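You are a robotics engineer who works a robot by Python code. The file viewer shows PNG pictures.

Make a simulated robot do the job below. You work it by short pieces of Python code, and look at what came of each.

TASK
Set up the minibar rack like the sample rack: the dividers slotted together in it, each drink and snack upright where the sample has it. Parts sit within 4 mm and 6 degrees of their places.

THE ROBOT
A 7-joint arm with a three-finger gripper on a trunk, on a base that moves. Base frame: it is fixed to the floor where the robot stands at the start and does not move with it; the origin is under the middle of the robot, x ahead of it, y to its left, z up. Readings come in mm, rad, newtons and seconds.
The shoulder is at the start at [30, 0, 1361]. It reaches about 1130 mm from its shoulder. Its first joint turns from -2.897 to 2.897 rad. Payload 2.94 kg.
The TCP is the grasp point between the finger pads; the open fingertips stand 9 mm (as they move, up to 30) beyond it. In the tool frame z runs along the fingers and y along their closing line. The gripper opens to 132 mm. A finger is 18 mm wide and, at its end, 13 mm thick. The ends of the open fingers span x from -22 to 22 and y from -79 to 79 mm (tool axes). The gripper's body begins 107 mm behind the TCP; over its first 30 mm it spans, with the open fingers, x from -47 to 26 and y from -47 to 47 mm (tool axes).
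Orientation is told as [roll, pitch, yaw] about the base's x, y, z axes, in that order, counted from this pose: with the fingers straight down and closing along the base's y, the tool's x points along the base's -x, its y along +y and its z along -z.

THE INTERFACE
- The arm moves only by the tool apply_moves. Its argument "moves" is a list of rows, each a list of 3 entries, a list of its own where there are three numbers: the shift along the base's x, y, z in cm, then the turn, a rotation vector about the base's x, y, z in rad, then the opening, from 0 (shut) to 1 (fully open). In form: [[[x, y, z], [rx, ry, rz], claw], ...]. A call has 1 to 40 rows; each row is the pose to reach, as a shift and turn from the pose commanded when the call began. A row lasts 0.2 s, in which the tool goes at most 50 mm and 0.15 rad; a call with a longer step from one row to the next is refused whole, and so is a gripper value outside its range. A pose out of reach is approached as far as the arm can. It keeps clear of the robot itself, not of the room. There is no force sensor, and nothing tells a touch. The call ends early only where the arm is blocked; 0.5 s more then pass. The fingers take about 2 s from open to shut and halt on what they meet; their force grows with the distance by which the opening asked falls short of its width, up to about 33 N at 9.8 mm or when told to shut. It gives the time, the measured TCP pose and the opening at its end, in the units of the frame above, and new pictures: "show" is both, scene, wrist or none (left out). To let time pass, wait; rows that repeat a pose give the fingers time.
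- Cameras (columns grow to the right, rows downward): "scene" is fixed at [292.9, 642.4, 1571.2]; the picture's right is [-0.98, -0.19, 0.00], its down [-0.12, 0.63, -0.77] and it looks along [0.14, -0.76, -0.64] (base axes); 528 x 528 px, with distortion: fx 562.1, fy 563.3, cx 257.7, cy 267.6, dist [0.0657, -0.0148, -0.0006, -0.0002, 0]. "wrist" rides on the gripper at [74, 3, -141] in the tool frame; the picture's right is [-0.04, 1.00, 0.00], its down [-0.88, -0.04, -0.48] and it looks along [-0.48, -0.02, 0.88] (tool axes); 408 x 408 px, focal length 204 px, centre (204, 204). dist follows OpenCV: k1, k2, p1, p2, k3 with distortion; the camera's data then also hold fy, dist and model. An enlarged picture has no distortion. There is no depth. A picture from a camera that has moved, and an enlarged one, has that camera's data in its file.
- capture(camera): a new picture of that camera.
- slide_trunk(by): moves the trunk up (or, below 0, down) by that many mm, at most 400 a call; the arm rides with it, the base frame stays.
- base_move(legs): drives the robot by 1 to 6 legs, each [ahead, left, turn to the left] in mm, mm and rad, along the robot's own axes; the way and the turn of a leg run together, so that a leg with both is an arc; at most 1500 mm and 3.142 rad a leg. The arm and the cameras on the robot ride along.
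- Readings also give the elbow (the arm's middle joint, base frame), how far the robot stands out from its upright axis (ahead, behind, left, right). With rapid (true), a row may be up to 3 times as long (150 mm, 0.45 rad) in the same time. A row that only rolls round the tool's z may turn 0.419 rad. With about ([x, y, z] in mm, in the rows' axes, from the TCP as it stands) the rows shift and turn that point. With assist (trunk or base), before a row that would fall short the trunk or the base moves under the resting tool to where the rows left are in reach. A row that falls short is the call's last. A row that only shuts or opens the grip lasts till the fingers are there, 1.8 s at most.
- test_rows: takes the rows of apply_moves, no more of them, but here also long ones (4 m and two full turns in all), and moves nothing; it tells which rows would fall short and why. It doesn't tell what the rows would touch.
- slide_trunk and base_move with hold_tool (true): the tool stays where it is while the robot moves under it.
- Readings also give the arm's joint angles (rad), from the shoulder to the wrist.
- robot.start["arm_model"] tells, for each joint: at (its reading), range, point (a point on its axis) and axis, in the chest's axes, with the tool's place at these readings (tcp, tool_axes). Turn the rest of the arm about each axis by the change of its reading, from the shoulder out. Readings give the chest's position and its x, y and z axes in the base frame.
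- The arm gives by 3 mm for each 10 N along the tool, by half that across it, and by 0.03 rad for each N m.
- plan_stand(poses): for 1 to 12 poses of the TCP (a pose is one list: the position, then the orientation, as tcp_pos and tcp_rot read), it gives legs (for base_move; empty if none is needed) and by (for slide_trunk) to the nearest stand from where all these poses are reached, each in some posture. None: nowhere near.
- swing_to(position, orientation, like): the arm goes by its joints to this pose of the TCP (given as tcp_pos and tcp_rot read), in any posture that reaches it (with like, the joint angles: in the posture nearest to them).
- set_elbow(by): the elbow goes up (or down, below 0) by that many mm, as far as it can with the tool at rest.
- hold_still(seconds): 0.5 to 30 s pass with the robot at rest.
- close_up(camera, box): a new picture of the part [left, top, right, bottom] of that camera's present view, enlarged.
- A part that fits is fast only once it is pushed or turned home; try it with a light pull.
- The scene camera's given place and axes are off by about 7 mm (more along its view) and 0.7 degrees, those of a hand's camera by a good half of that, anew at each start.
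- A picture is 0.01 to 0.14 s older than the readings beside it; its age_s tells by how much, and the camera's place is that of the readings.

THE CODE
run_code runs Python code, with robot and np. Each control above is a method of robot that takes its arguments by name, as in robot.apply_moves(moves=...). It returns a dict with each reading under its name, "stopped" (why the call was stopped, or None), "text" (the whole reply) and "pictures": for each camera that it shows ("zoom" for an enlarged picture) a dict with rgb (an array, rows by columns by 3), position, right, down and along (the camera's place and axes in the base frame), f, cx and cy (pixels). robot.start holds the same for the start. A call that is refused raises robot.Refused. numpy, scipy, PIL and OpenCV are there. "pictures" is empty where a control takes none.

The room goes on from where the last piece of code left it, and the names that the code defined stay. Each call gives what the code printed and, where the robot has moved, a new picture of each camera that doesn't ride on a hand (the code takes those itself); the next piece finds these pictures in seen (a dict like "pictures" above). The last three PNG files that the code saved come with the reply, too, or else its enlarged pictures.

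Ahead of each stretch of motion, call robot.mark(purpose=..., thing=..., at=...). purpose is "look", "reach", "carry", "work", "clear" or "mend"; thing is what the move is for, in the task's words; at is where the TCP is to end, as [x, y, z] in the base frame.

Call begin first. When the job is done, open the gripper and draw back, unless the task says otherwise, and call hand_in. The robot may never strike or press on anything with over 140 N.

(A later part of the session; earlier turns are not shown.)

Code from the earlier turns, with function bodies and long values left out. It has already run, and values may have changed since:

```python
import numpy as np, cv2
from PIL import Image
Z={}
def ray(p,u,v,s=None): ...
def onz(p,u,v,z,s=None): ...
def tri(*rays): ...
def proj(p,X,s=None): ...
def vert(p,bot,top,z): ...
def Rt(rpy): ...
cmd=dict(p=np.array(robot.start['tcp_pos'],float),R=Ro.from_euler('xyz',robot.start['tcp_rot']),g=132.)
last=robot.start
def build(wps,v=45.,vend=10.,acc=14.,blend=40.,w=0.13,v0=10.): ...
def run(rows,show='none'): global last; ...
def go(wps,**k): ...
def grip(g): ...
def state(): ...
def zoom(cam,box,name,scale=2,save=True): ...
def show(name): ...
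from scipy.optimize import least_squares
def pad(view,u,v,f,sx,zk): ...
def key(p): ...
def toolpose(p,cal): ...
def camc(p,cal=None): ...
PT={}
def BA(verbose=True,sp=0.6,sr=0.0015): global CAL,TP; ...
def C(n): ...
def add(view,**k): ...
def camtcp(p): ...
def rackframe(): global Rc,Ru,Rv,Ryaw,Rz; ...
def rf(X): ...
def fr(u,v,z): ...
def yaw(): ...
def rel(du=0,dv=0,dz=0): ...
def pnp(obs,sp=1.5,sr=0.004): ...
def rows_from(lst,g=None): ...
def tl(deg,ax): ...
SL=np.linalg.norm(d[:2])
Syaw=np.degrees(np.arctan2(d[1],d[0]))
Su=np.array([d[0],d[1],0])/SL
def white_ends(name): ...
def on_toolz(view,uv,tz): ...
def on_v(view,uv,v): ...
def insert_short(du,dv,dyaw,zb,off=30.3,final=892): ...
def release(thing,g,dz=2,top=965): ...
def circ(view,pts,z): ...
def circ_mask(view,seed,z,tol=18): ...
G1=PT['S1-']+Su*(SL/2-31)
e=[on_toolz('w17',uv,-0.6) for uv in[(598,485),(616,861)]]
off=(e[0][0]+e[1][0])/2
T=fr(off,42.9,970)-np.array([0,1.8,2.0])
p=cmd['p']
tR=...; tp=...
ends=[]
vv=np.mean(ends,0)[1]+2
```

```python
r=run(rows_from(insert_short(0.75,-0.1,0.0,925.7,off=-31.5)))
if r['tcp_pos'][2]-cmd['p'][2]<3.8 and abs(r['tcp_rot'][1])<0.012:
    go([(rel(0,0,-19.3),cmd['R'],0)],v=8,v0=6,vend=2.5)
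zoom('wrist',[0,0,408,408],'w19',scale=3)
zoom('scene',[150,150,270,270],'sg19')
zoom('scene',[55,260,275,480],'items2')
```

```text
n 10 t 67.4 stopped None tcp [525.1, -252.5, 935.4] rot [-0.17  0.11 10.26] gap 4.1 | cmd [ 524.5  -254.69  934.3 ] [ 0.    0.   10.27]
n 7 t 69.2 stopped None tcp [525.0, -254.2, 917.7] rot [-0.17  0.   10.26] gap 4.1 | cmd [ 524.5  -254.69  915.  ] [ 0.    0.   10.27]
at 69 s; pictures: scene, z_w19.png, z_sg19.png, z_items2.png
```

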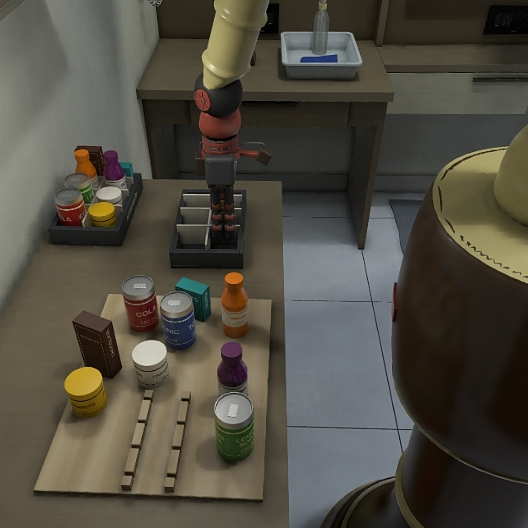

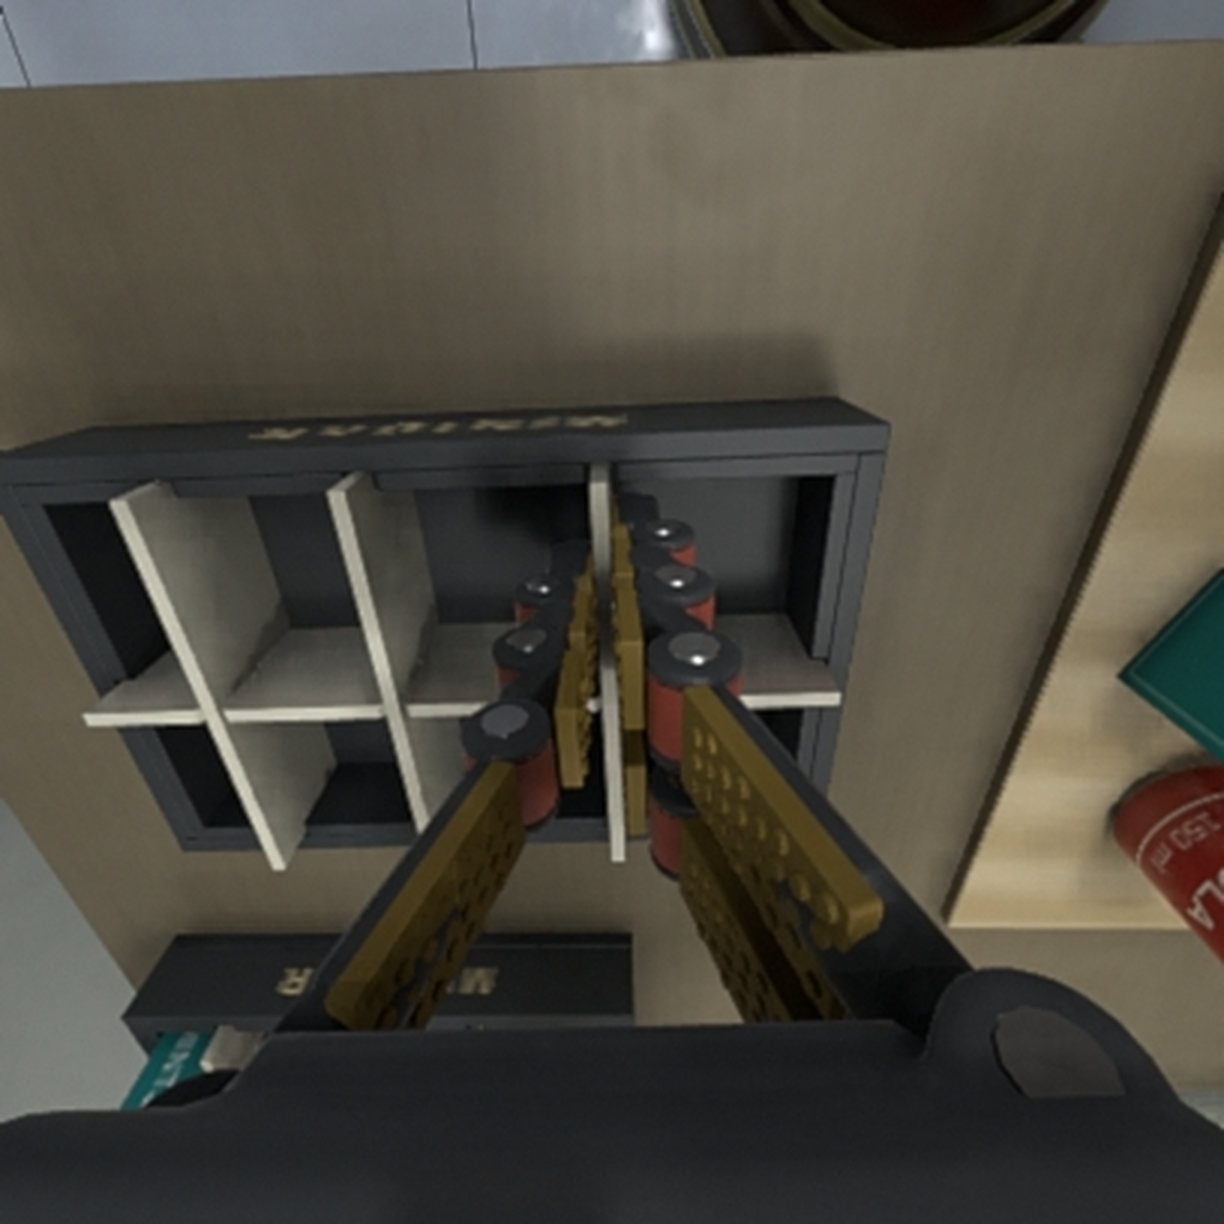

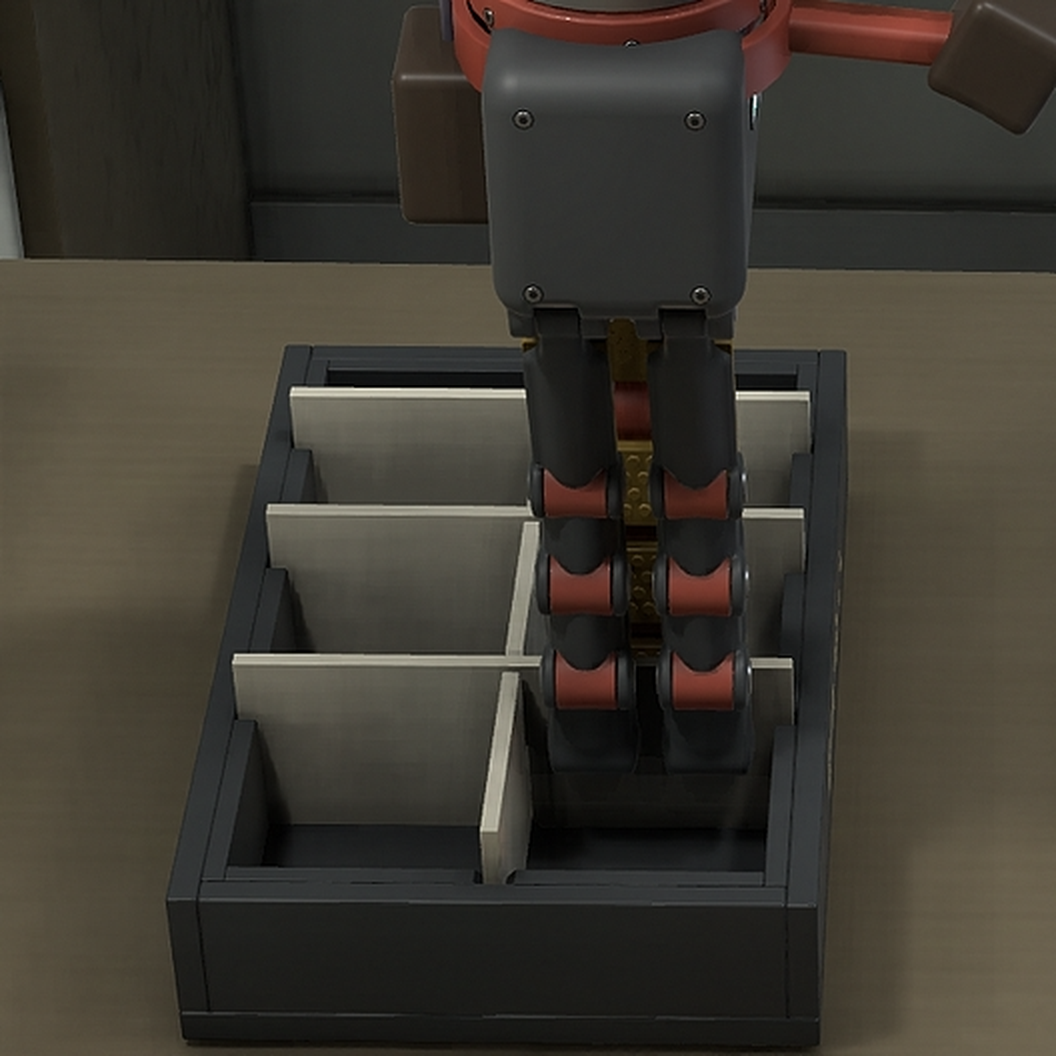

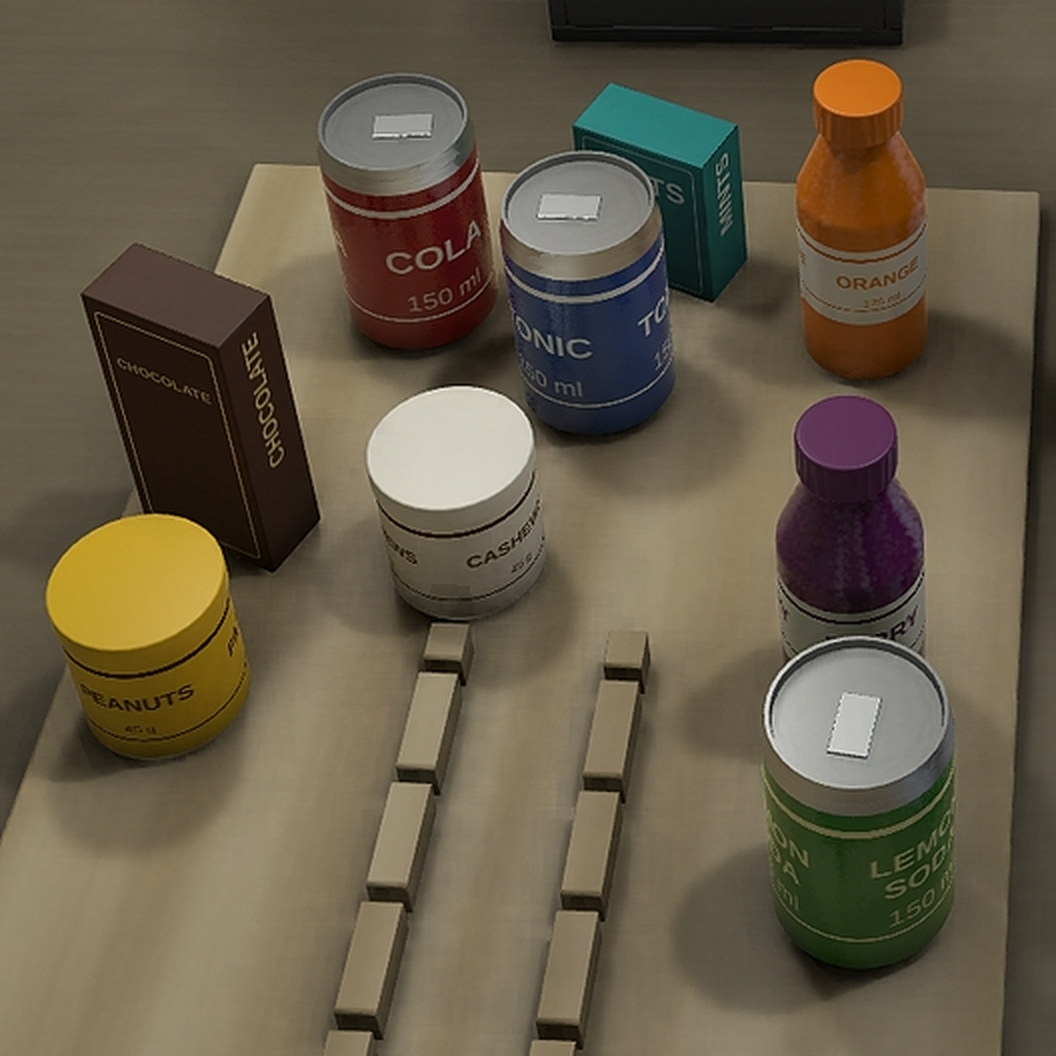

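```python
sv=PT['s_Fp']-PT['s_Fm'];su=PT['s_Bp']-PT['s_Fp'];a=np.arctan2(su[1]-sv[0],su[0]+sv[1]);print(np.degrees(a),np.linalg.norm(sv),np.linalg.norm(su))
sU=np.array([np.cos(a),np.sin(a),0]);sV=np.array([-np.sin(a),np.cos(a),0]);sC=(PT['s_Fm']+PT['s_Bp'])/2;sYaw=np.degrees(a)
for n in PT:
    if n.startswith('s_'): d=PT[n]-sC;print(n,np.array([d@sU,d@sV,d[2]]))
def fit_rim(view,c,r,z,n=72,w=2.2):
    """fit circle of an item's top edge by strongest radial colour edge"""
    p=C(view);im=Z[view]['rgb'].astype(np.float32);c=np.array(c,float)
    for it in range(4):
        th=np.linspace(0,2*np.pi,n,endpoint=False);rr=np.linspace(r-w,r+w,45)
        X=np.stack([c[0]+np.outer(np.cos(th),rr),c[1]+np.outer(np.sin(th),rr),np.full((n,45),z)],-1)
        uv=proj(p,X,1).astype(np.float32);s=cv2.remap(im,uv[...,0],uv[...,1],cv2.INTER_LINEAR)
        g=np.linalg.norm(s[:,4:]-s[:,:-4],axis=2);k=g.argmax(1)+2;ri=rr[k]
        P=c+np.c_[np.cos(th),np.sin(th)]*ri[:,None]
        f=least_squares(lambda x:np.linalg.norm(P-x[:2],axis=1)-x[2],[*c,r],loss='cauchy',f_scale=.3);c=f.x[:2];r=f.x[2]
    return c,r,np.median(np.abs(f.fun))
IT={}
for n,view,c,r,z in [('pea','items2',(630,170.5),25.5,928),('pea','w2div',(630,170.5),25.5,928),('cash','items2',(555.6,101.5),25.5,928),('cash','w14',(555.6,101.5),25.5,928),
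 ('cola','items2',(607,-8),24.5,960),('cola','w1items',(607,-8),24.5,960),('lemon','items2',(402,201),24.5,960),('lemon','w2top',(402,201),24.5,960),('tonic','items2',(535,20),24.5,960),('tonic','w2left',(535,20),24.5,960),
 ('berry','items2',(420,127),14,991),('berry','w2top',(420,127),14,991),('orange','items2',(449.5,-20.5),14,991),('orange','w1items',(449.5,-20.5),14,991)]:
    print(n,view,fit_rim(view,c,r,z))
for n in('m1','m2','m3','m4','mb2','mb3','c1','c2','c3','c4','cb3','board1','board2'):print(n,PT[n])
```

```text
8.51256788434641 226.88246219026556 141.09670426729053
s_cola [33.61 73.17 54.4 ]
s_lemon [34.06 11.9  54.13]
s_pea [-30.92  73.39  24.24]
s_cash [-30.63  12.42  23.95]
s_berry [-30.98 -44.32  85.79]
s_orange [ 30.17 -44.36  85.84]
s_chocF [  4.14 -99.5   73.4 ]
s_chocB [  56.86 -100.17   72.98]
s_chocF2 [  2.49 -72.39  75.05]
s_mintF [-56.61 -98.88  34.78]
s_mintF2 [-56.68 -74.65  34.79]
s_Fp [-70.38 113.27   0.08]
s_Fm [ -70.71 -113.61    0.04]
s_Bp [ 70.71 113.61  -0.04]
s_Lend [ -0.24 105.95  14.82]
pea items2 (array([629.88, 169.86]), np.float64(25.798246342272556), np.float64(0.0907798810599516))
pea w2div (array([629.5, 170.3]), np.float64(25.807763012913885), np.float64(0.09324519106272255))
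cash items2 (array([555.49, 101.44]), np.float64(25.704745427469398), np.float64(0.0870665616009969))
cash w14 (array([555.77, 101.64]), np.float64(25.906164340187107), np.float64(0.1252626209213794))
cola items2 (array([609.81,  -7.72]), np.float64(24.38512294105259), np.float64(0.2745621871971107))
cola w1items (array([608.  ,  -7.22]), np.float64(23.060356398095088), np.float64(0.40667038085545926))
lemon items2 (array([402.01, 198.63]), np.float64(24.30466051503275), np.float64(0.22073430679679795))
lemon w2top (array([401.75, 198.31]), np.float64(23.82572989482976), np.float64(0.0902407142180035))
tonic items2 (array([535.89,  18.49]), np.float64(24.480889525602308), np.float64(0.32639800500759897))
tonic w2left (array([535.7 ,  19.51]), np.float64(24.59477091270974), np.float64(0.32789998664455666))
berry items2 (array([420.38, 127.15]), np.float64(14.167478118967107), np.float64(0.11997293328499214))
berry w2top (array([420.51, 126.85]), np.float64(14.31650538335033), np.float64(0.15842523983719037))
orange items2 (array([450.22, -20.31]), np.float64(14.261175147609153), np.float64(0.09484495457500852))
orange w1items (array([449.93, -19.99]), np.float64(14.280783793711496), np.float64(0.18688575865482182))
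m1 [551.51 -64.23 939.2 ]
m2 [501.44 -51.11 938.78]
m3 [507.45 -26.9  939.07]
m4 [557.73 -40.18 939.28]
mb2 [501.43 -50.32 873.62]
mb3 [508.2  -28.24 872.17]
c1 [658.94  81.14 977.64]
c2 [608.74  95.35 978.58]
c3 [616.6  118.13 975.68]
c4 [666.06 105.37 976.81]
cb3 [616.03 118.38 873.59]
board1 [ 402.25 -108.5   871.49]
board2 [698.98 -66.66 872.28]
at 69 s; pictures: none, as the robot has not moved
```

```python
IT=dict(pea=(629.7,170.1,928,25.3),cash=(555.6,101.5,928,25.3),cola=(609.2,-7.6,960,26),lemon=(401.9,198.5,960,26),berry=(420.4,127,991,21.5),orange=(450.1,-20.2,991,21.5))
def unwrap(view,c,r,z0,z1,a0=0,a1=200,k=5):
    p=C(view);az=np.radians(np.arange(a0,a1,1/k));zz=np.arange(z1,z0,-r*np.pi/180/k)
    X=np.stack(np.broadcast_arrays(c[0]+r*np.cos(az)[None],c[1]+r*np.sin(az)[None],zz[:,None]),-1)
    uv=proj(p,X,1).astype(np.float32);im=cv2.remap(Z[view]['rgb'],uv[...,0],uv[...,1],cv2.INTER_CUBIC)
    im=np.clip(im*1.7,0,255).astype(np.uint8)
    for a in range(a0,a1,10):
        x=(a-a0)*k;cv2.line(im,(x,0),(x,12),(0,255,255),1)
        if a%20==0:cv2.putText(im,str(a),(x-12,28),0,.5,(0,255,255),1)
    return im
ims=[unwrap('items2',IT['pea'],25.3,888,908,30,230),unwrap('items2',IT['cash'],25.3,888,908,30,230),unwrap('items2',IT['cola'],26,900,930,30,230),unwrap('items2',IT['lemon'],26,900,935,30,230),unwrap('items2',IT['orange'],21.5,902,925,30,230),unwrap('s2berry',IT['berry'],21.5,902,930,30,230)]
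Image.fromarray(np.vstack([im[::2] for im in ims])).save('unw.png')
ims=[unwrap('ssample',PT['s_pea'],25.3,890,915,30,230),unwrap('ssample',sC+30.4*sU+73.3*sV,26,905,935,30,230),unwrap('ssample',PT['s_berry'],21.5,905,935,30,230),unwrap('wsample',PT['s_pea'],25.3,890,915,90,290),unwrap('wsample',PT['s_berry'],21.5,902,930,90,290)]
Image.fromarray(np.vstack([im[::2] for im in ims])).save('unw2.png')
```

```text
at 69 s; pictures: unw.png, unw2.png
```

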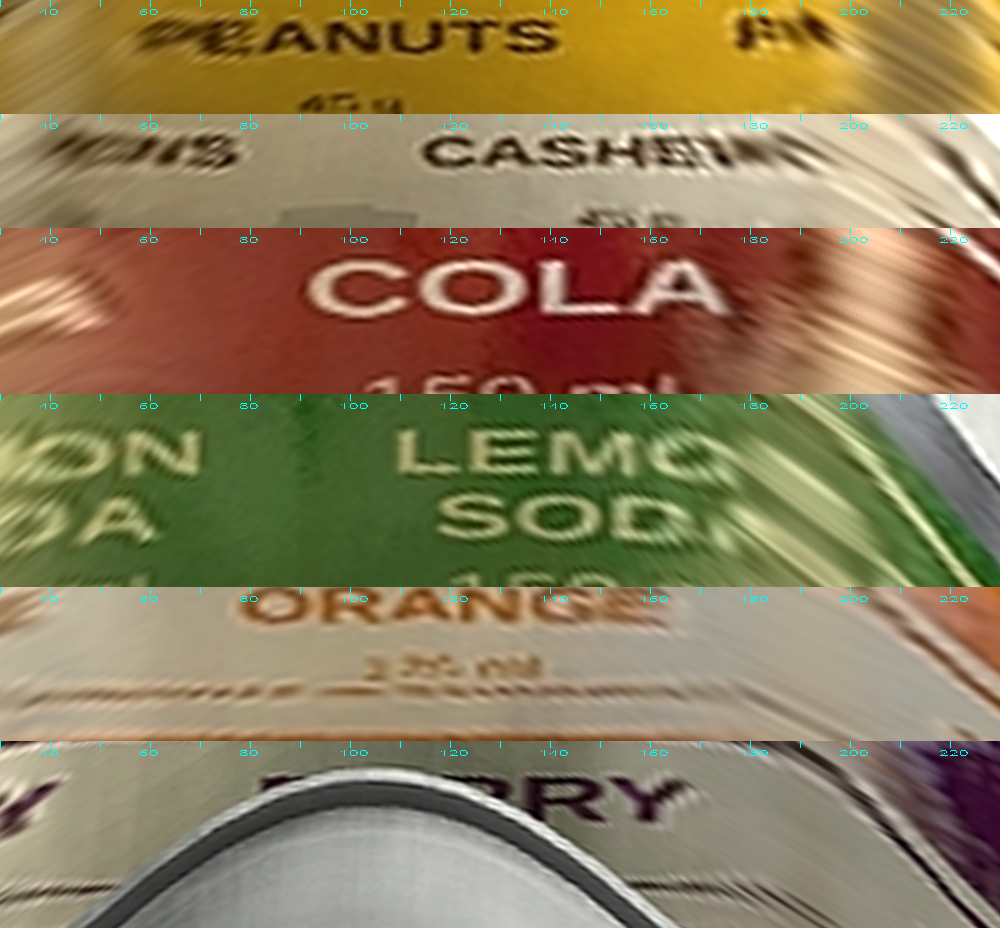

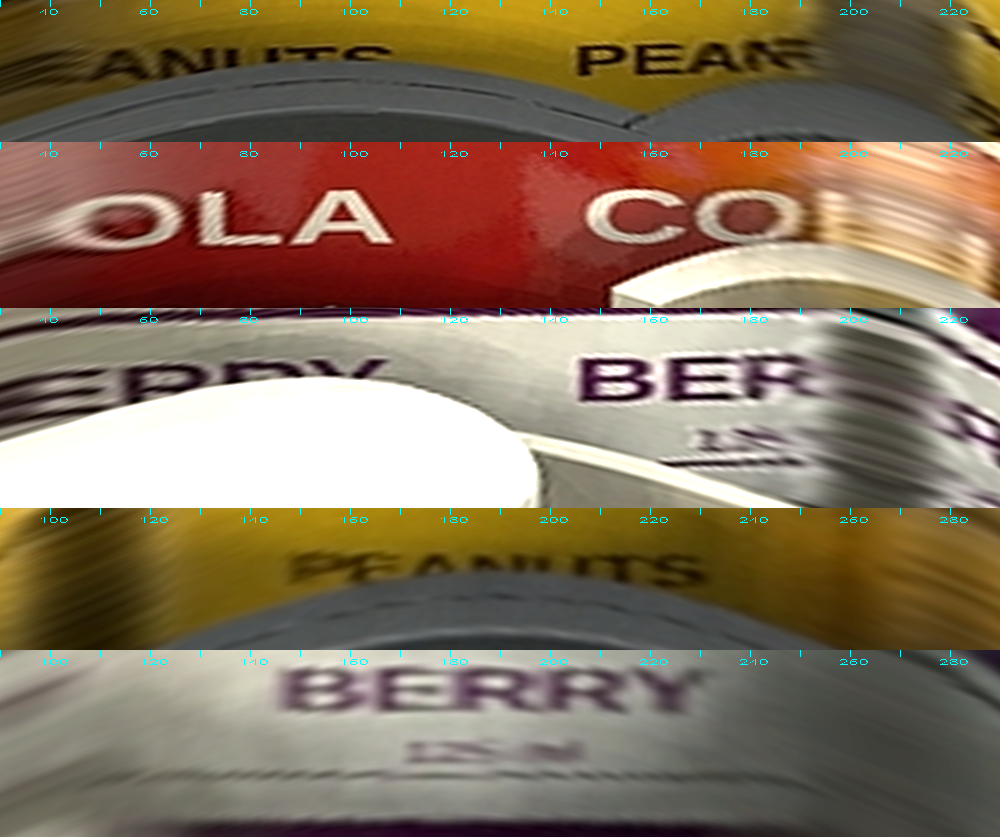

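```python
CELL=dict(pea=(-30.5,73.4),cola=(30.4,73.4),cash=(-30.5,12.5),lemon=(30.4,12.5),berry=(-30.5,-44),orange=(30.4,-44),mint=(-30.5,-87),choc=(30.4,-87))
BB=np.array([0,0.9,1.0]);BR=np.array([0.3,1.7,1.8]);TIP=23.
def boxpose(P):
    P=np.array(P);d=(P[0]-P[1]+P[3]-P[2]);e=(P[2]-P[1]+P[3]-P[0]);return P.mean(0),np.degrees(np.arctan2(d[1],d[0])),np.linalg.norm(d)/2,np.linalg.norm(e)/2
mc,my,ml,mw=boxpose([PT[k] for k in('m1','m2','m3','m4')]);print(mc,my,ml,mw)
G=np.array([mc[0],mc[1],939-18+TIP])-BB
release('third short divider',18)
robot.mark(purpose='reach',thing='mints',at=[float(a) for a in G])
p=cmd['p']
go([((p[0],p[1],975),yaw(),18,30),((p[0]+2,p[1]+60,1035),yaw()-45,40),((G[0],G[1]-15,1035),my-90,66),((G[0],G[1],985),my-90,66,25)],vend=6,w=.14)
zoom('wrist',[0,0,408,408],'w20',scale=3)
```

```text
[529.54 -45.6  939.08] -14.743255526444464 51.886485940656826 24.89741320986468
n 2 t 70.1 stopped None tcp [525.2, -254.5, 917.9] rot [ 0.06  0.   10.37] gap 18.1 | cmd [ 524.5  -254.69  917.  ] [ 0.    0.   10.27]
n 19 t 75.1 stopped None tcp [530.5, -45.8, 987.0] rot [  -0.11    0.06 -104.62] gap 65.9 | cmd [529.54 -46.5  985.  ] [   0.      0.   -104.74]
at 75 s; pictures: scene, z_w20.png
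```

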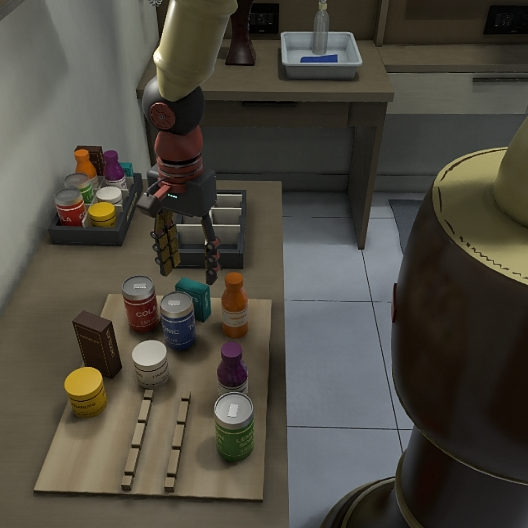

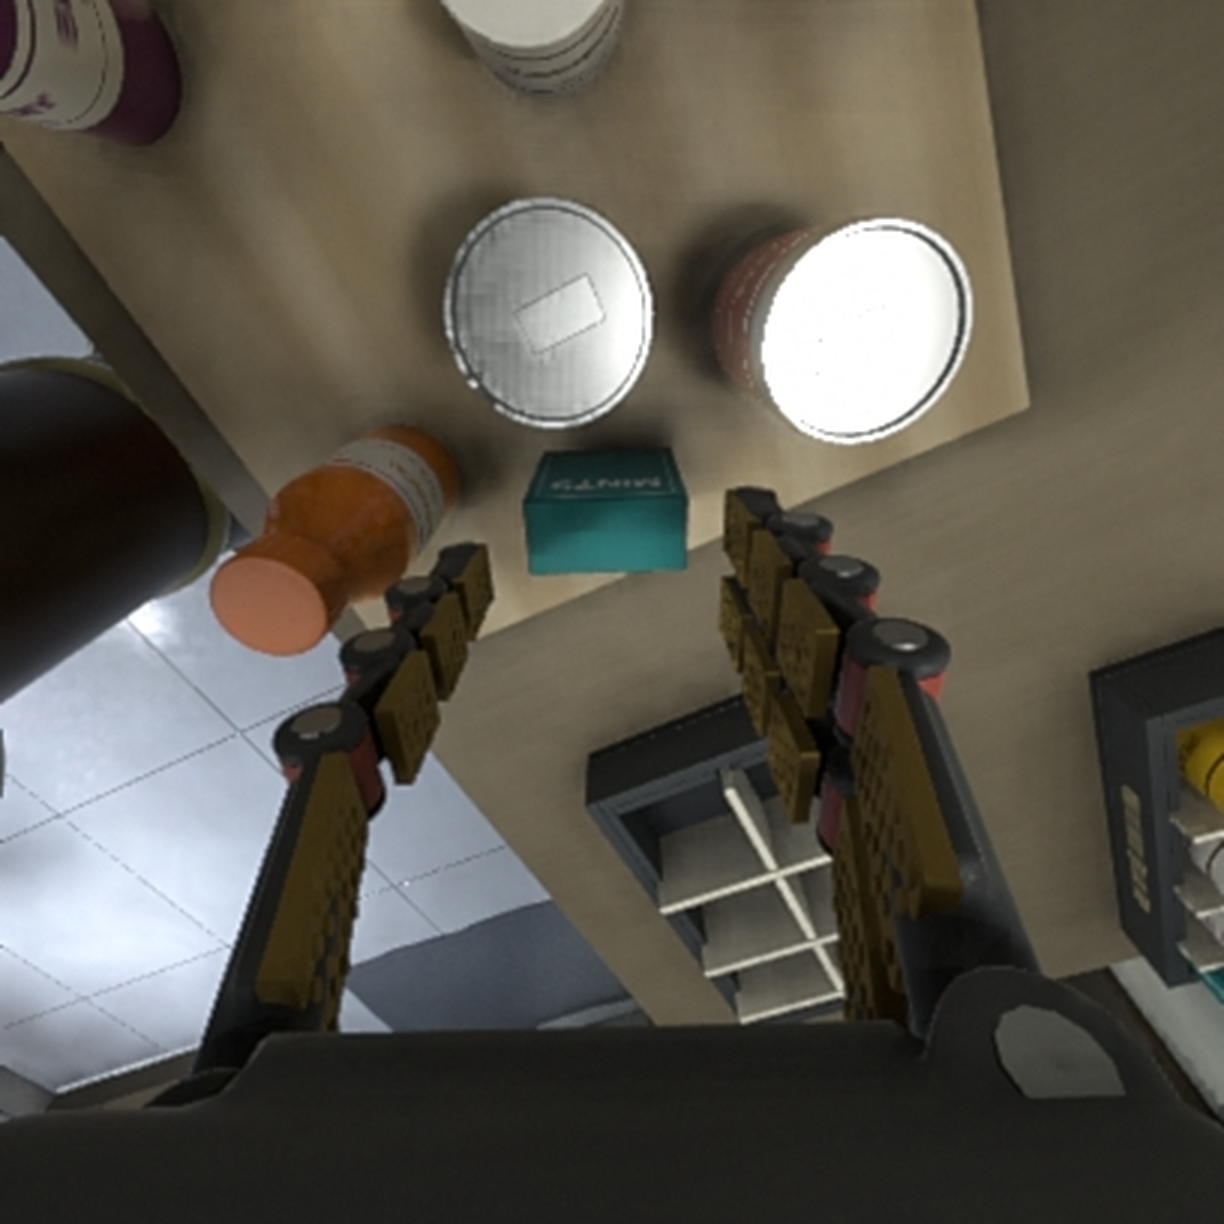

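```python
P=[onz(C('w20'),*uv,939.1) for uv in[(686,569),(529,574),(524,503),(688,497)]];mc2,my2,_,_=boxpose(P);print(boxpose(P))
print('cola',fit_rim('w20',(609.2,-7.6),24.3,960,w=1.5),'tonic',fit_rim('w20',(535.8,19),24.3,960,w=1.5))
c=(mc+mc2)/2;e=np.array(last['tcp_pos'])-cmd['p'];e=(e+BB)/2
go([((c[0]-e[0],c[1]-e[1],944-e[2]),(my+my2)/2-90,62)],v=22,vend=5)
grip(45)
zoom('wrist',[0,0,408,408],'w21',scale=3)
```

```text
(array([530.18, -45.94, 939.1 ]), np.float64(-14.872717033795773), np.float64(52.289453982451036), np.float64(24.787038300181457))
cola (array([608.41,  -6.2 ]), np.float64(24.20010188706316), np.float64(0.35759716685771004)) tonic (array([535.97,  19.81]), np.float64(25.26833765587741), np.float64(0.14019817399090861))
n 8 t 77.8 stopped None tcp [529.8, -46.5, 944.0] rot [  -0.23   -0.06 -104.62] gap 62.0 | cmd [529.37 -46.57 942.5 ] [   0.      0.   -104.81]
n 1 t 78.8 stopped None tcp [530.4, -45.3, 944.7] rot [  -0.29   -0.17 -104.68] gap 52.0 | cmd [529.37 -46.57 942.5 ] [   0.      0.   -104.81]
at 79 s; pictures: scene, z_w21.png
```

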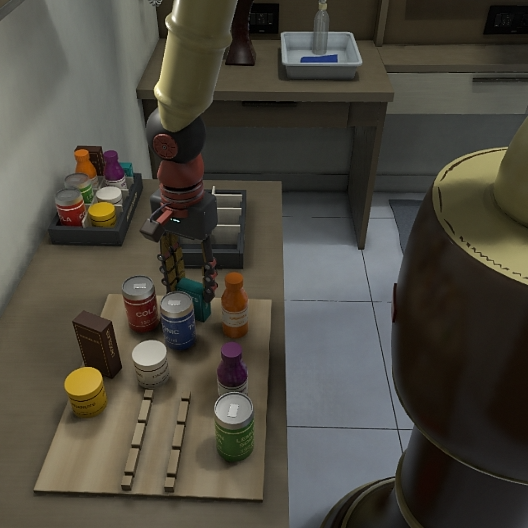

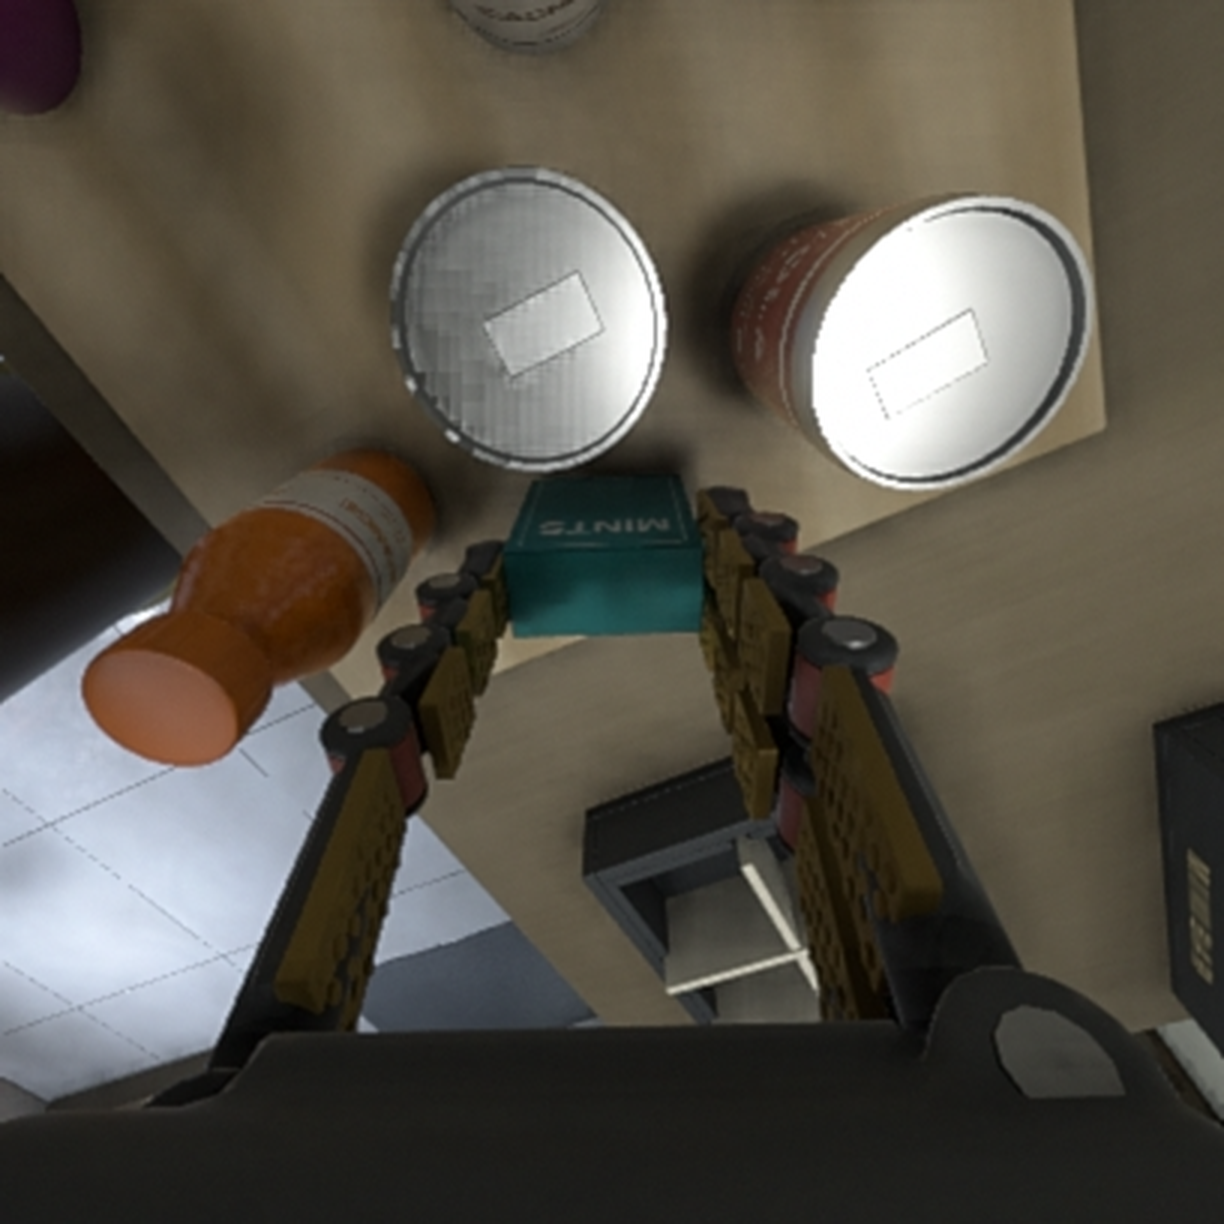

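```python
Pm=[on_toolz('w21',uv,5.3) for uv in[(700,631),(513,636),(505,553),(703,546)]];tc=np.mean(Pm,0);print(tc,Pm)
yw=Ryaw-90
def tcp_for(u,v,z,yw,tc): 
    R=Rt([0,0,np.radians(yw)]);o=R@np.array([tc[0],tc[1],0]);return fr(u,v,z)-o-BR
T=tcp_for(*CELL['mint'],998.5,yw,tc)
robot.mark(purpose='carry',thing='mints',at=[float(T[0]),float(T[1]),946])
p=cmd['p'];g=cmd['g']
go([((p[0],p[1]-3,1028),yaw(),g,30),((T[0],T[1]+25,1028),yw,g),(T,yw,g,20)],blend=40,vend=5)
zoom('wrist',[110,90,310,290],'w22',scale=3)
zoom('scene',[150,130,270,250],'sg22')
```

```text
[ 0.59 -0.19  5.3 ] [array([-12.06,  25.16,   5.3 ]), array([-11.51, -26.02,   5.3 ]), array([ 13.05, -25.14,   5.3 ]), array([12.87, 25.26,  5.3 ])]
n 13 t 82.6 stopped None tcp [547.1, -380.5, 999.7] rot [  0.06  -0.17 -80.04] gap 52.0 | cmd [ 547.84 -382.82  996.7 ] [  0.     0.   -79.93]
at 83 s; pictures: scene, z_w22.png, z_sg22.png
```

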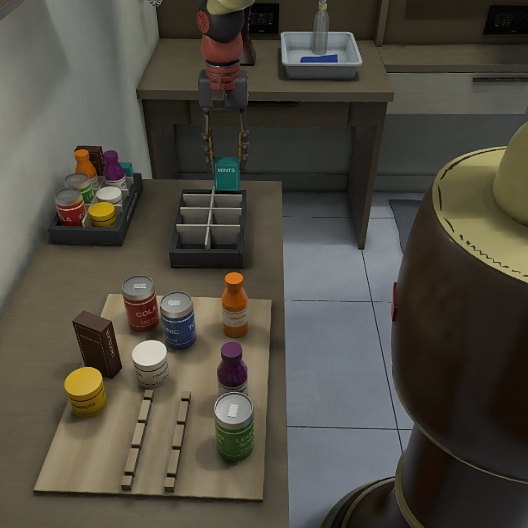

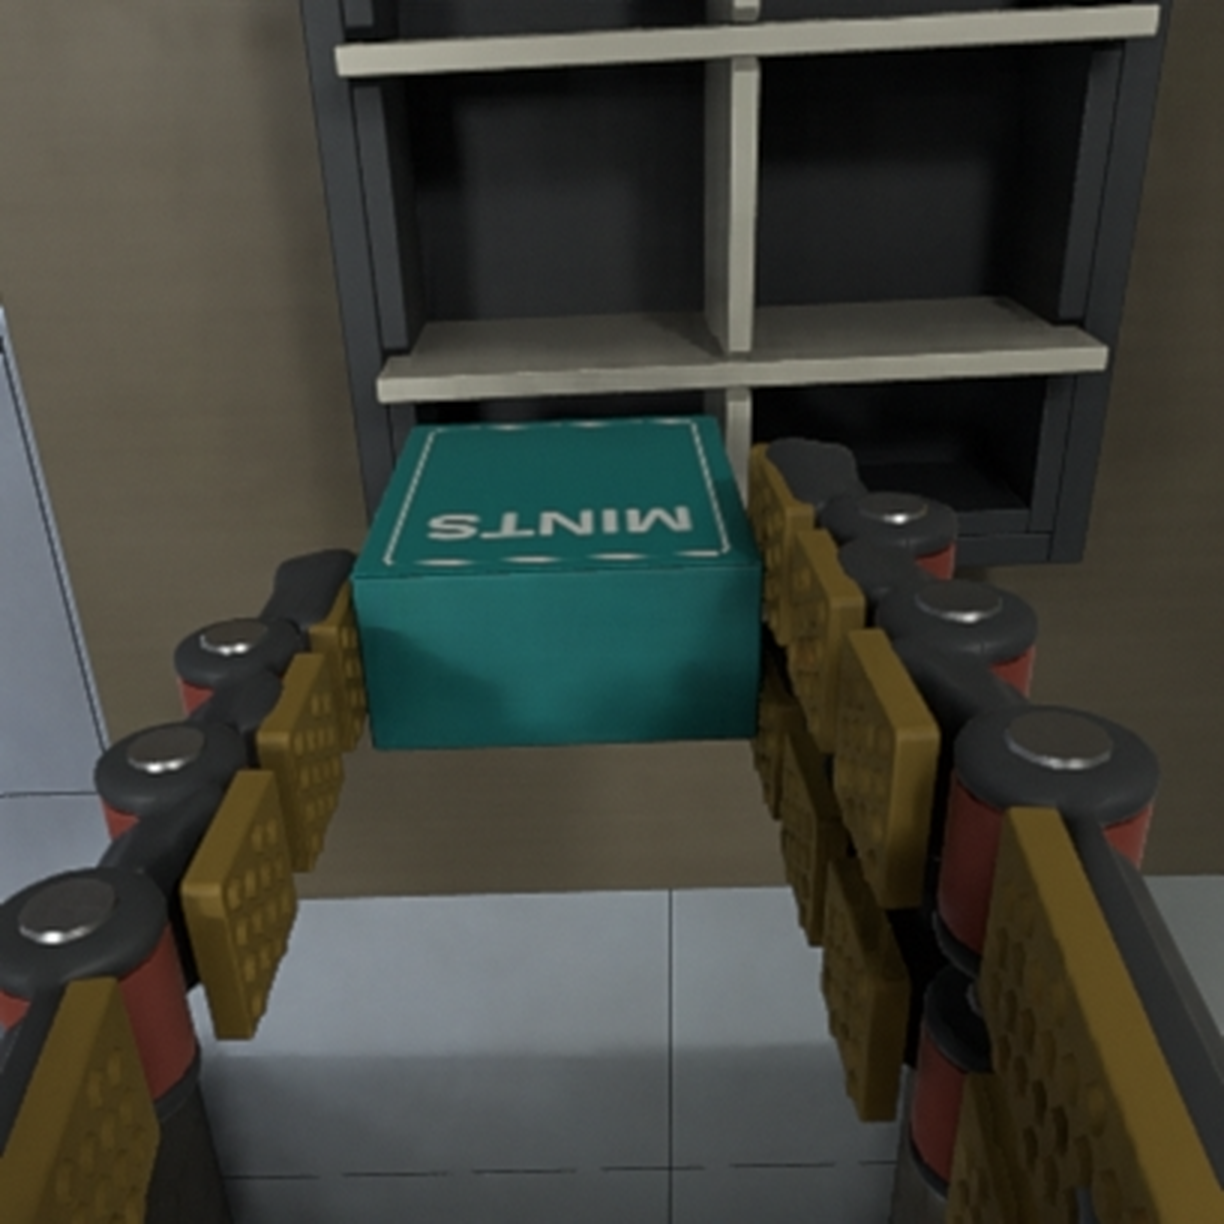

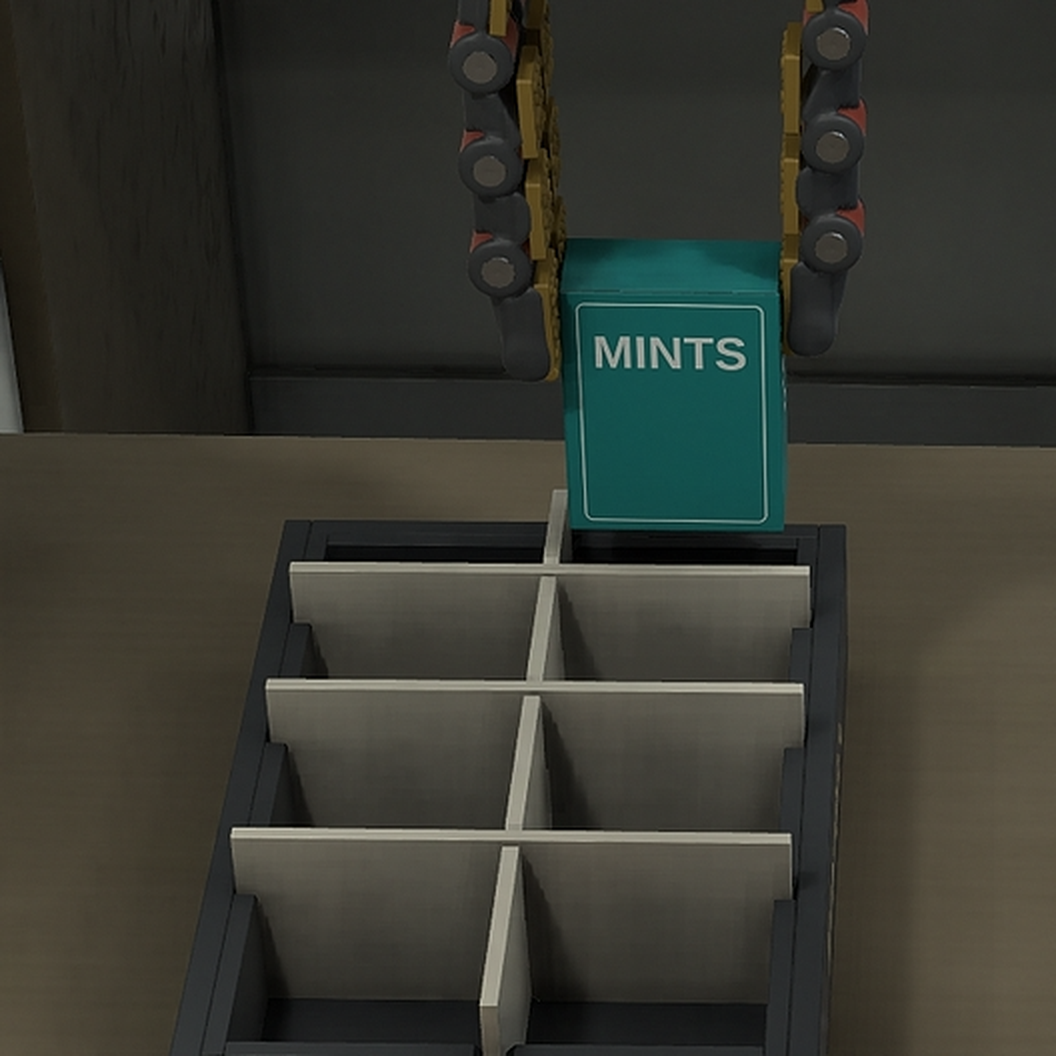

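```python
print([rf(onz(C('w22'),*uv,920.3)) for uv in[(378,389),(1109,356),(336,61),(1159,19)]])
Q=[rf(tri(ray(C('w22'),*a),ray(C('sg22'),*b))[0]) for a,b in[((415,426),(784,531)),((716,416),(570,528)),((355,578),(780,294)),((762,563),(561,290))]];print(Q)
```

```text
[array([-63.26, -69.33, 920.3 ]), array([ 64.03, -69.14, 920.3 ]), array([-63.69, -17.99, 920.3 ]), array([ 63.45, -17.73, 920.3 ])]
[array([-56.64, -73.81, 928.91]), array([ -4.9 , -74.19, 929.1 ]), array([-56.99, -74.38, 993.5 ]), array([ -5.76, -74.15, 994.33])]
at 83 s; pictures: none, as the robot has not moved
```

```python
go([(rel(0.2,-0.3,-53.8),cmd['R'],cmd['g'])],v=16,v0=7,vend=3,acc=8)
zoom('scene',[150,150,270,270],'sg23')
cc,cy,cl,cw=boxpose([PT[k] for k in('c1','c2','c3','c4')]);print(cc,cy,cl,cw)
print('choc now',[onz(C('items2'),*uv,977.3) for uv in[(135,243),(270,293),(218,351),(81,297)]])
if last['tcp_pos'][2]<948.5:
    release('mints',63,dz=0.5,top=985)
    G=np.array([cc[0],cc[1],977.3-22+TIP])-BB
    robot.mark(purpose='reach',thing='chocolate',at=[float(a) for a in G])
    p=cmd['p']
    go([((p[0],p[1],990),yaw(),63,30),((p[0]+15,p[1]+70,1050),yaw(),66),((G[0]-5,G[1]-25,1050),cy-90,68),((G[0],G[1],1018),cy-90,68,25)],vend=6)
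    zoom('wrist',[0,0,408,408],'w24',scale=3)
```

```text
n 14 t 85.6 stopped None tcp [548.0, -381.3, 947.0] rot [ -0.17  -0.11 -80.1 ] gap 52.0 | cmd [ 548.09 -383.08  942.9 ] [  0.     0.   -79.93]
[637.58 100.   977.18] -15.146225200430687 51.62410547153808 24.739132862332468
choc now [array([659.86,  80.35, 977.3 ]), array([609.85,  93.17, 977.3 ]), array([615.77, 119.33, 977.3 ]), array([666.09, 105.82, 977.3 ])]
n 2 t 86.8 stopped None tcp [548.7, -383.2, 945.1] rot [ -0.17  -0.06 -80.1 ] gap 63.4 | cmd [ 548.09 -383.08  943.4 ] [  0.     0.   -79.93]
n 15 t 91.0 stopped None tcp [637.8, 100.7, 1019.3] rot [  -0.17   -0.17 -105.14] gap 67.0 | cmd [ 637.58   99.1  1018.  ] [   0.      0.   -105.15]
at 91 s; pictures: scene, z_sg23.png, z_w24.png
```

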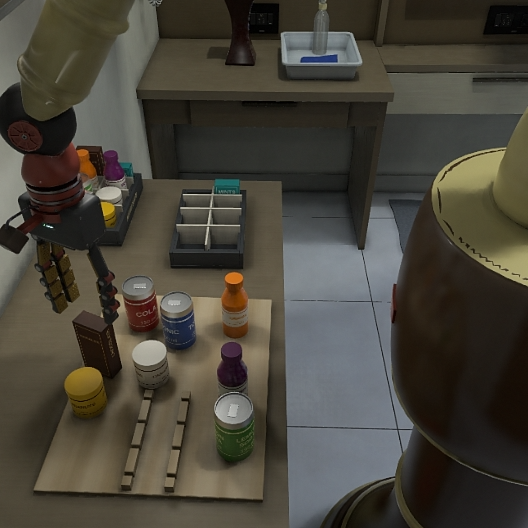

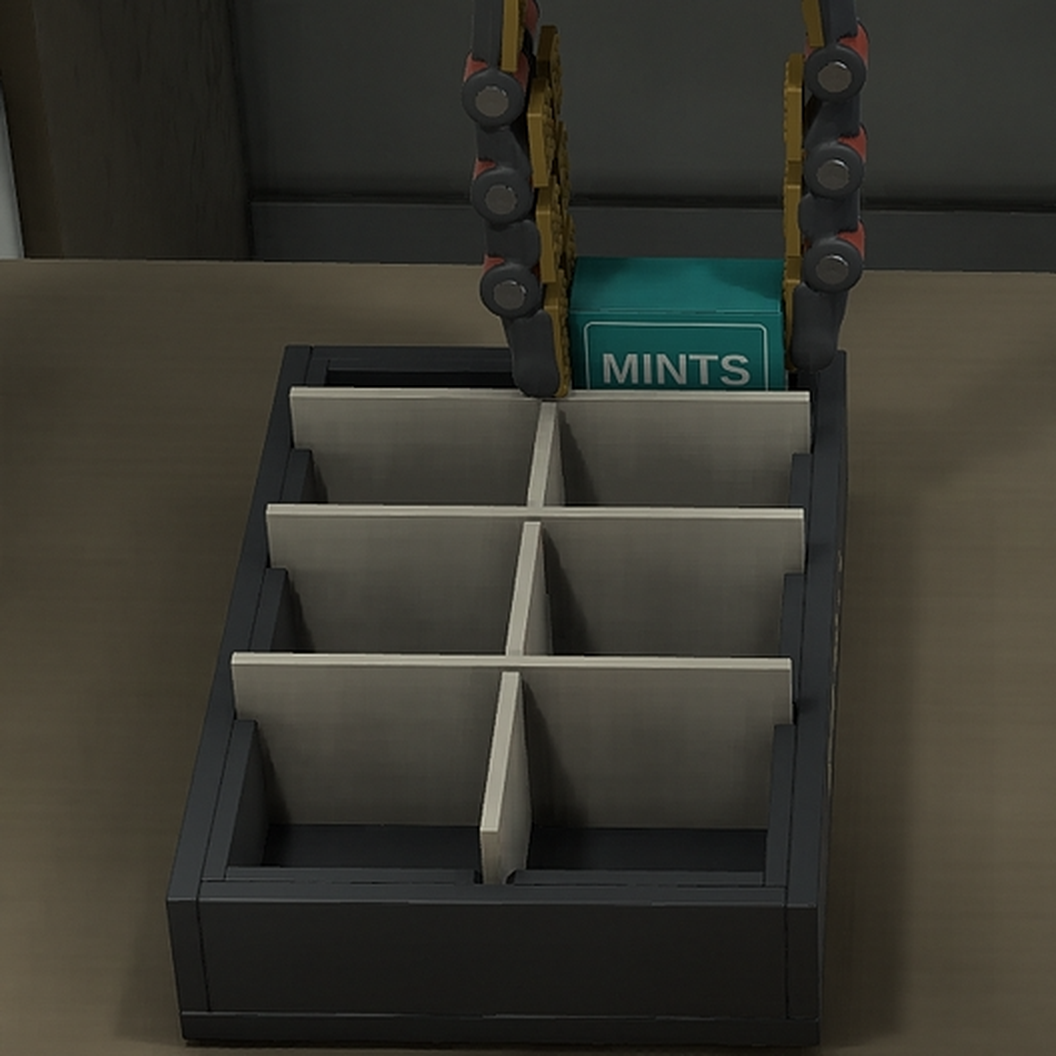

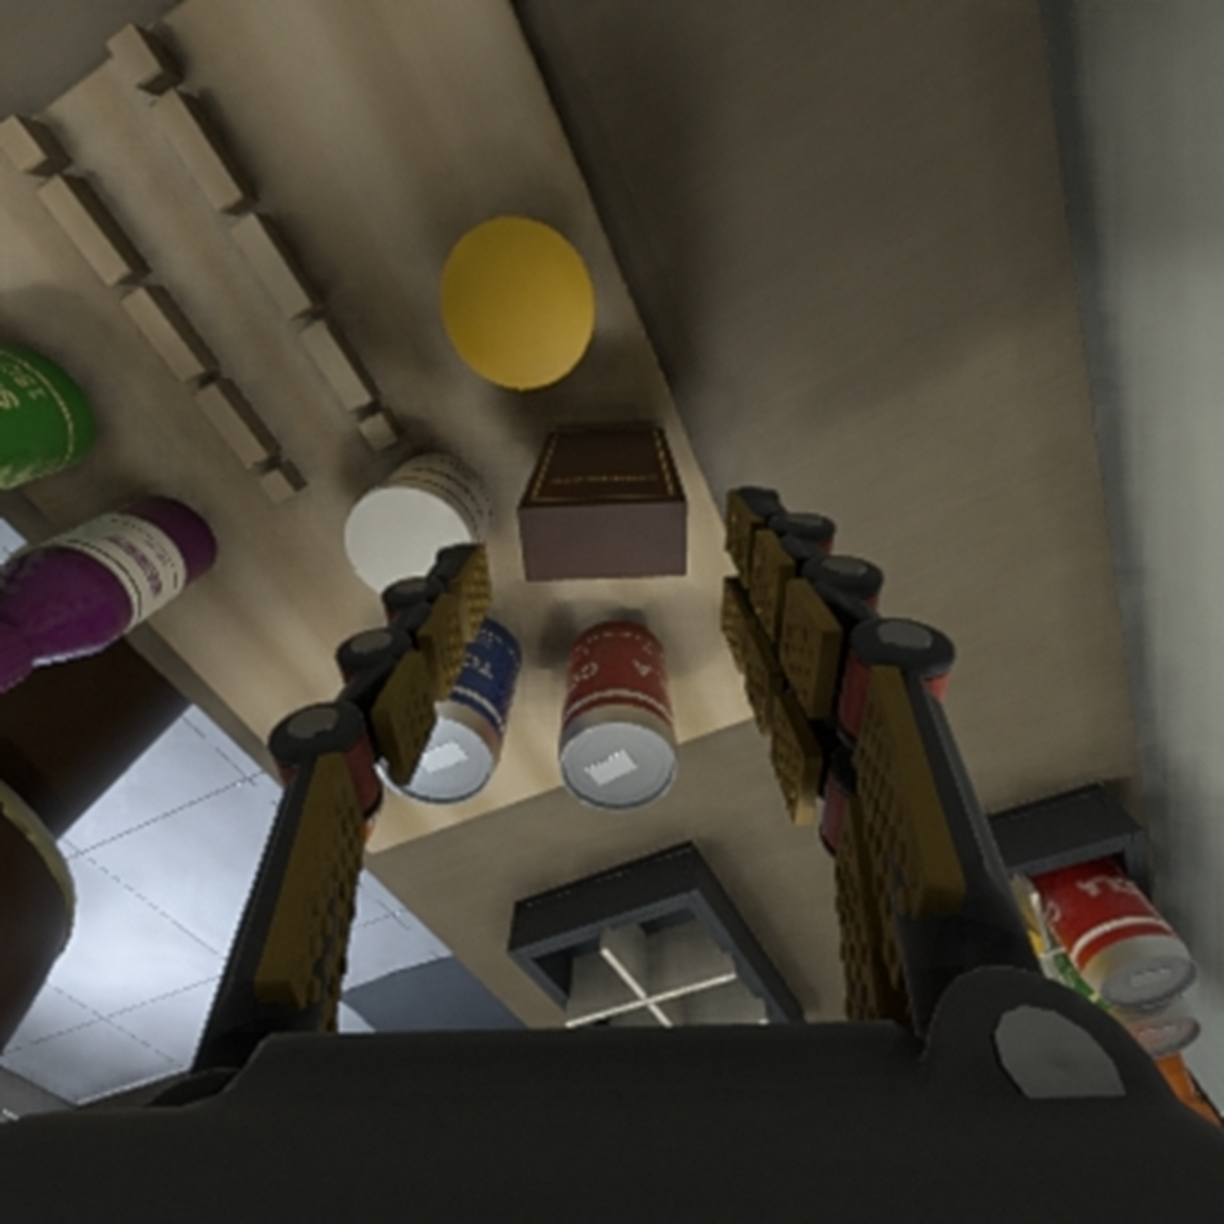

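```python
P=[onz(C('w24'),*uv,977.3) for uv in[(686,574),(525,580),(519,509),(686,502)]];c2,cy2,_,_=boxpose(P);print(boxpose(P))
print('pea',fit_rim('w24',IT['pea'][:2],25.8,928))
c=(cc+c2)/2;e=np.array(last['tcp_pos'])-cmd['p'];e=(e+BB)/2
go([((c[0]-e[0],c[1]-e[1],978.3-e[2]),(cy+cy2)/2-90,62)],v=22,vend=5)
grip(44)
zoom('wrist',[0,0,408,408],'w25',scale=3,save=False)
yw=Ryaw-90
T=tcp_for(*CELL['choc'],978.3+926-872.3,yw,[0.3,-0.2])
robot.mark(purpose='carry',thing='chocolate',at=[float(T[0]),float(T[1]),980])
p=cmd['p'];g=cmd['g']
go([((p[0]+3,p[1]-3,1092),yaw(),g,32),((p[0]-5,-90,1092),yaw()+12,g),((T[0],T[1]+15,1075),yw,g),(T,yw,g,20)],blend=45,vend=5)
zoom('wrist',[110,90,310,290],'w26',scale=3)
zoom('scene',[130,110,270,250],'sg26')
```

```text
(array([636.75, 101.08, 977.3 ]), np.float64(-15.026505747155184), np.float64(52.00998248960683), np.float64(24.275278189175836))
pea (array([628.11, 171.79]), np.float64(25.93808381529854), np.float64(0.17290993160780133))
n 7 t 93.5 stopped None tcp [636.9, 100.3, 978.2] rot [   0.11   -0.4  -105.25] gap 62.5 | cmd [637.06  99.29 977.15] [   0.      0.   -105.09]
n 1 t 94.4 stopped None tcp [637.2, 100.0, 978.4] rot [   0.11   -0.4  -105.25] gap 52.0 | cmd [637.06  99.29 977.15] [   0.      0.   -105.09]
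n 17 t 96.0 stopped stopped in row 6: the arm was blocked; the commanded pose is now the measured one tcp [628.3, 67.5, 1080.8] rot [  -0.74   -0.52 -102.62] gap 52.0 | cmd [ 607.76 -371.88 1030.2 ] [  0.     0.   -79.93]
time_s: 96.0
tcp_pos: [628.3, 67.5, 1080.8]
tcp_rot: [-0.013, -0.009, -1.791]
finger_gap: 52.0
joint angles: [-0.112, 0.466, 0.578, 1.426, -0.005, 0.682, 1.906]
elbow: [343.5, 34.1, 1645.3]
joints allow a turn about the tool's z of: [1.047, -4.887]
trunk travel left (down, up): [-436.0, 104.0]
robot x, y, heading: [-0.1, 3.2, 0.002]
stands out: [690.0, 270.0, 274.0, 270.0]
chest position: [3.5, 1.7, 1372.0]
chest axes: [[1.0, -0.0006, -0.0025], [0.0006, 1.0, -0.0011], [0.0025, 0.0011, 1.0]]
stopped in row 6: the arm was blocked; the commanded pose is now the measured one
at 96 s; pictures: scene, z_w26.png, z_sg26.png
```

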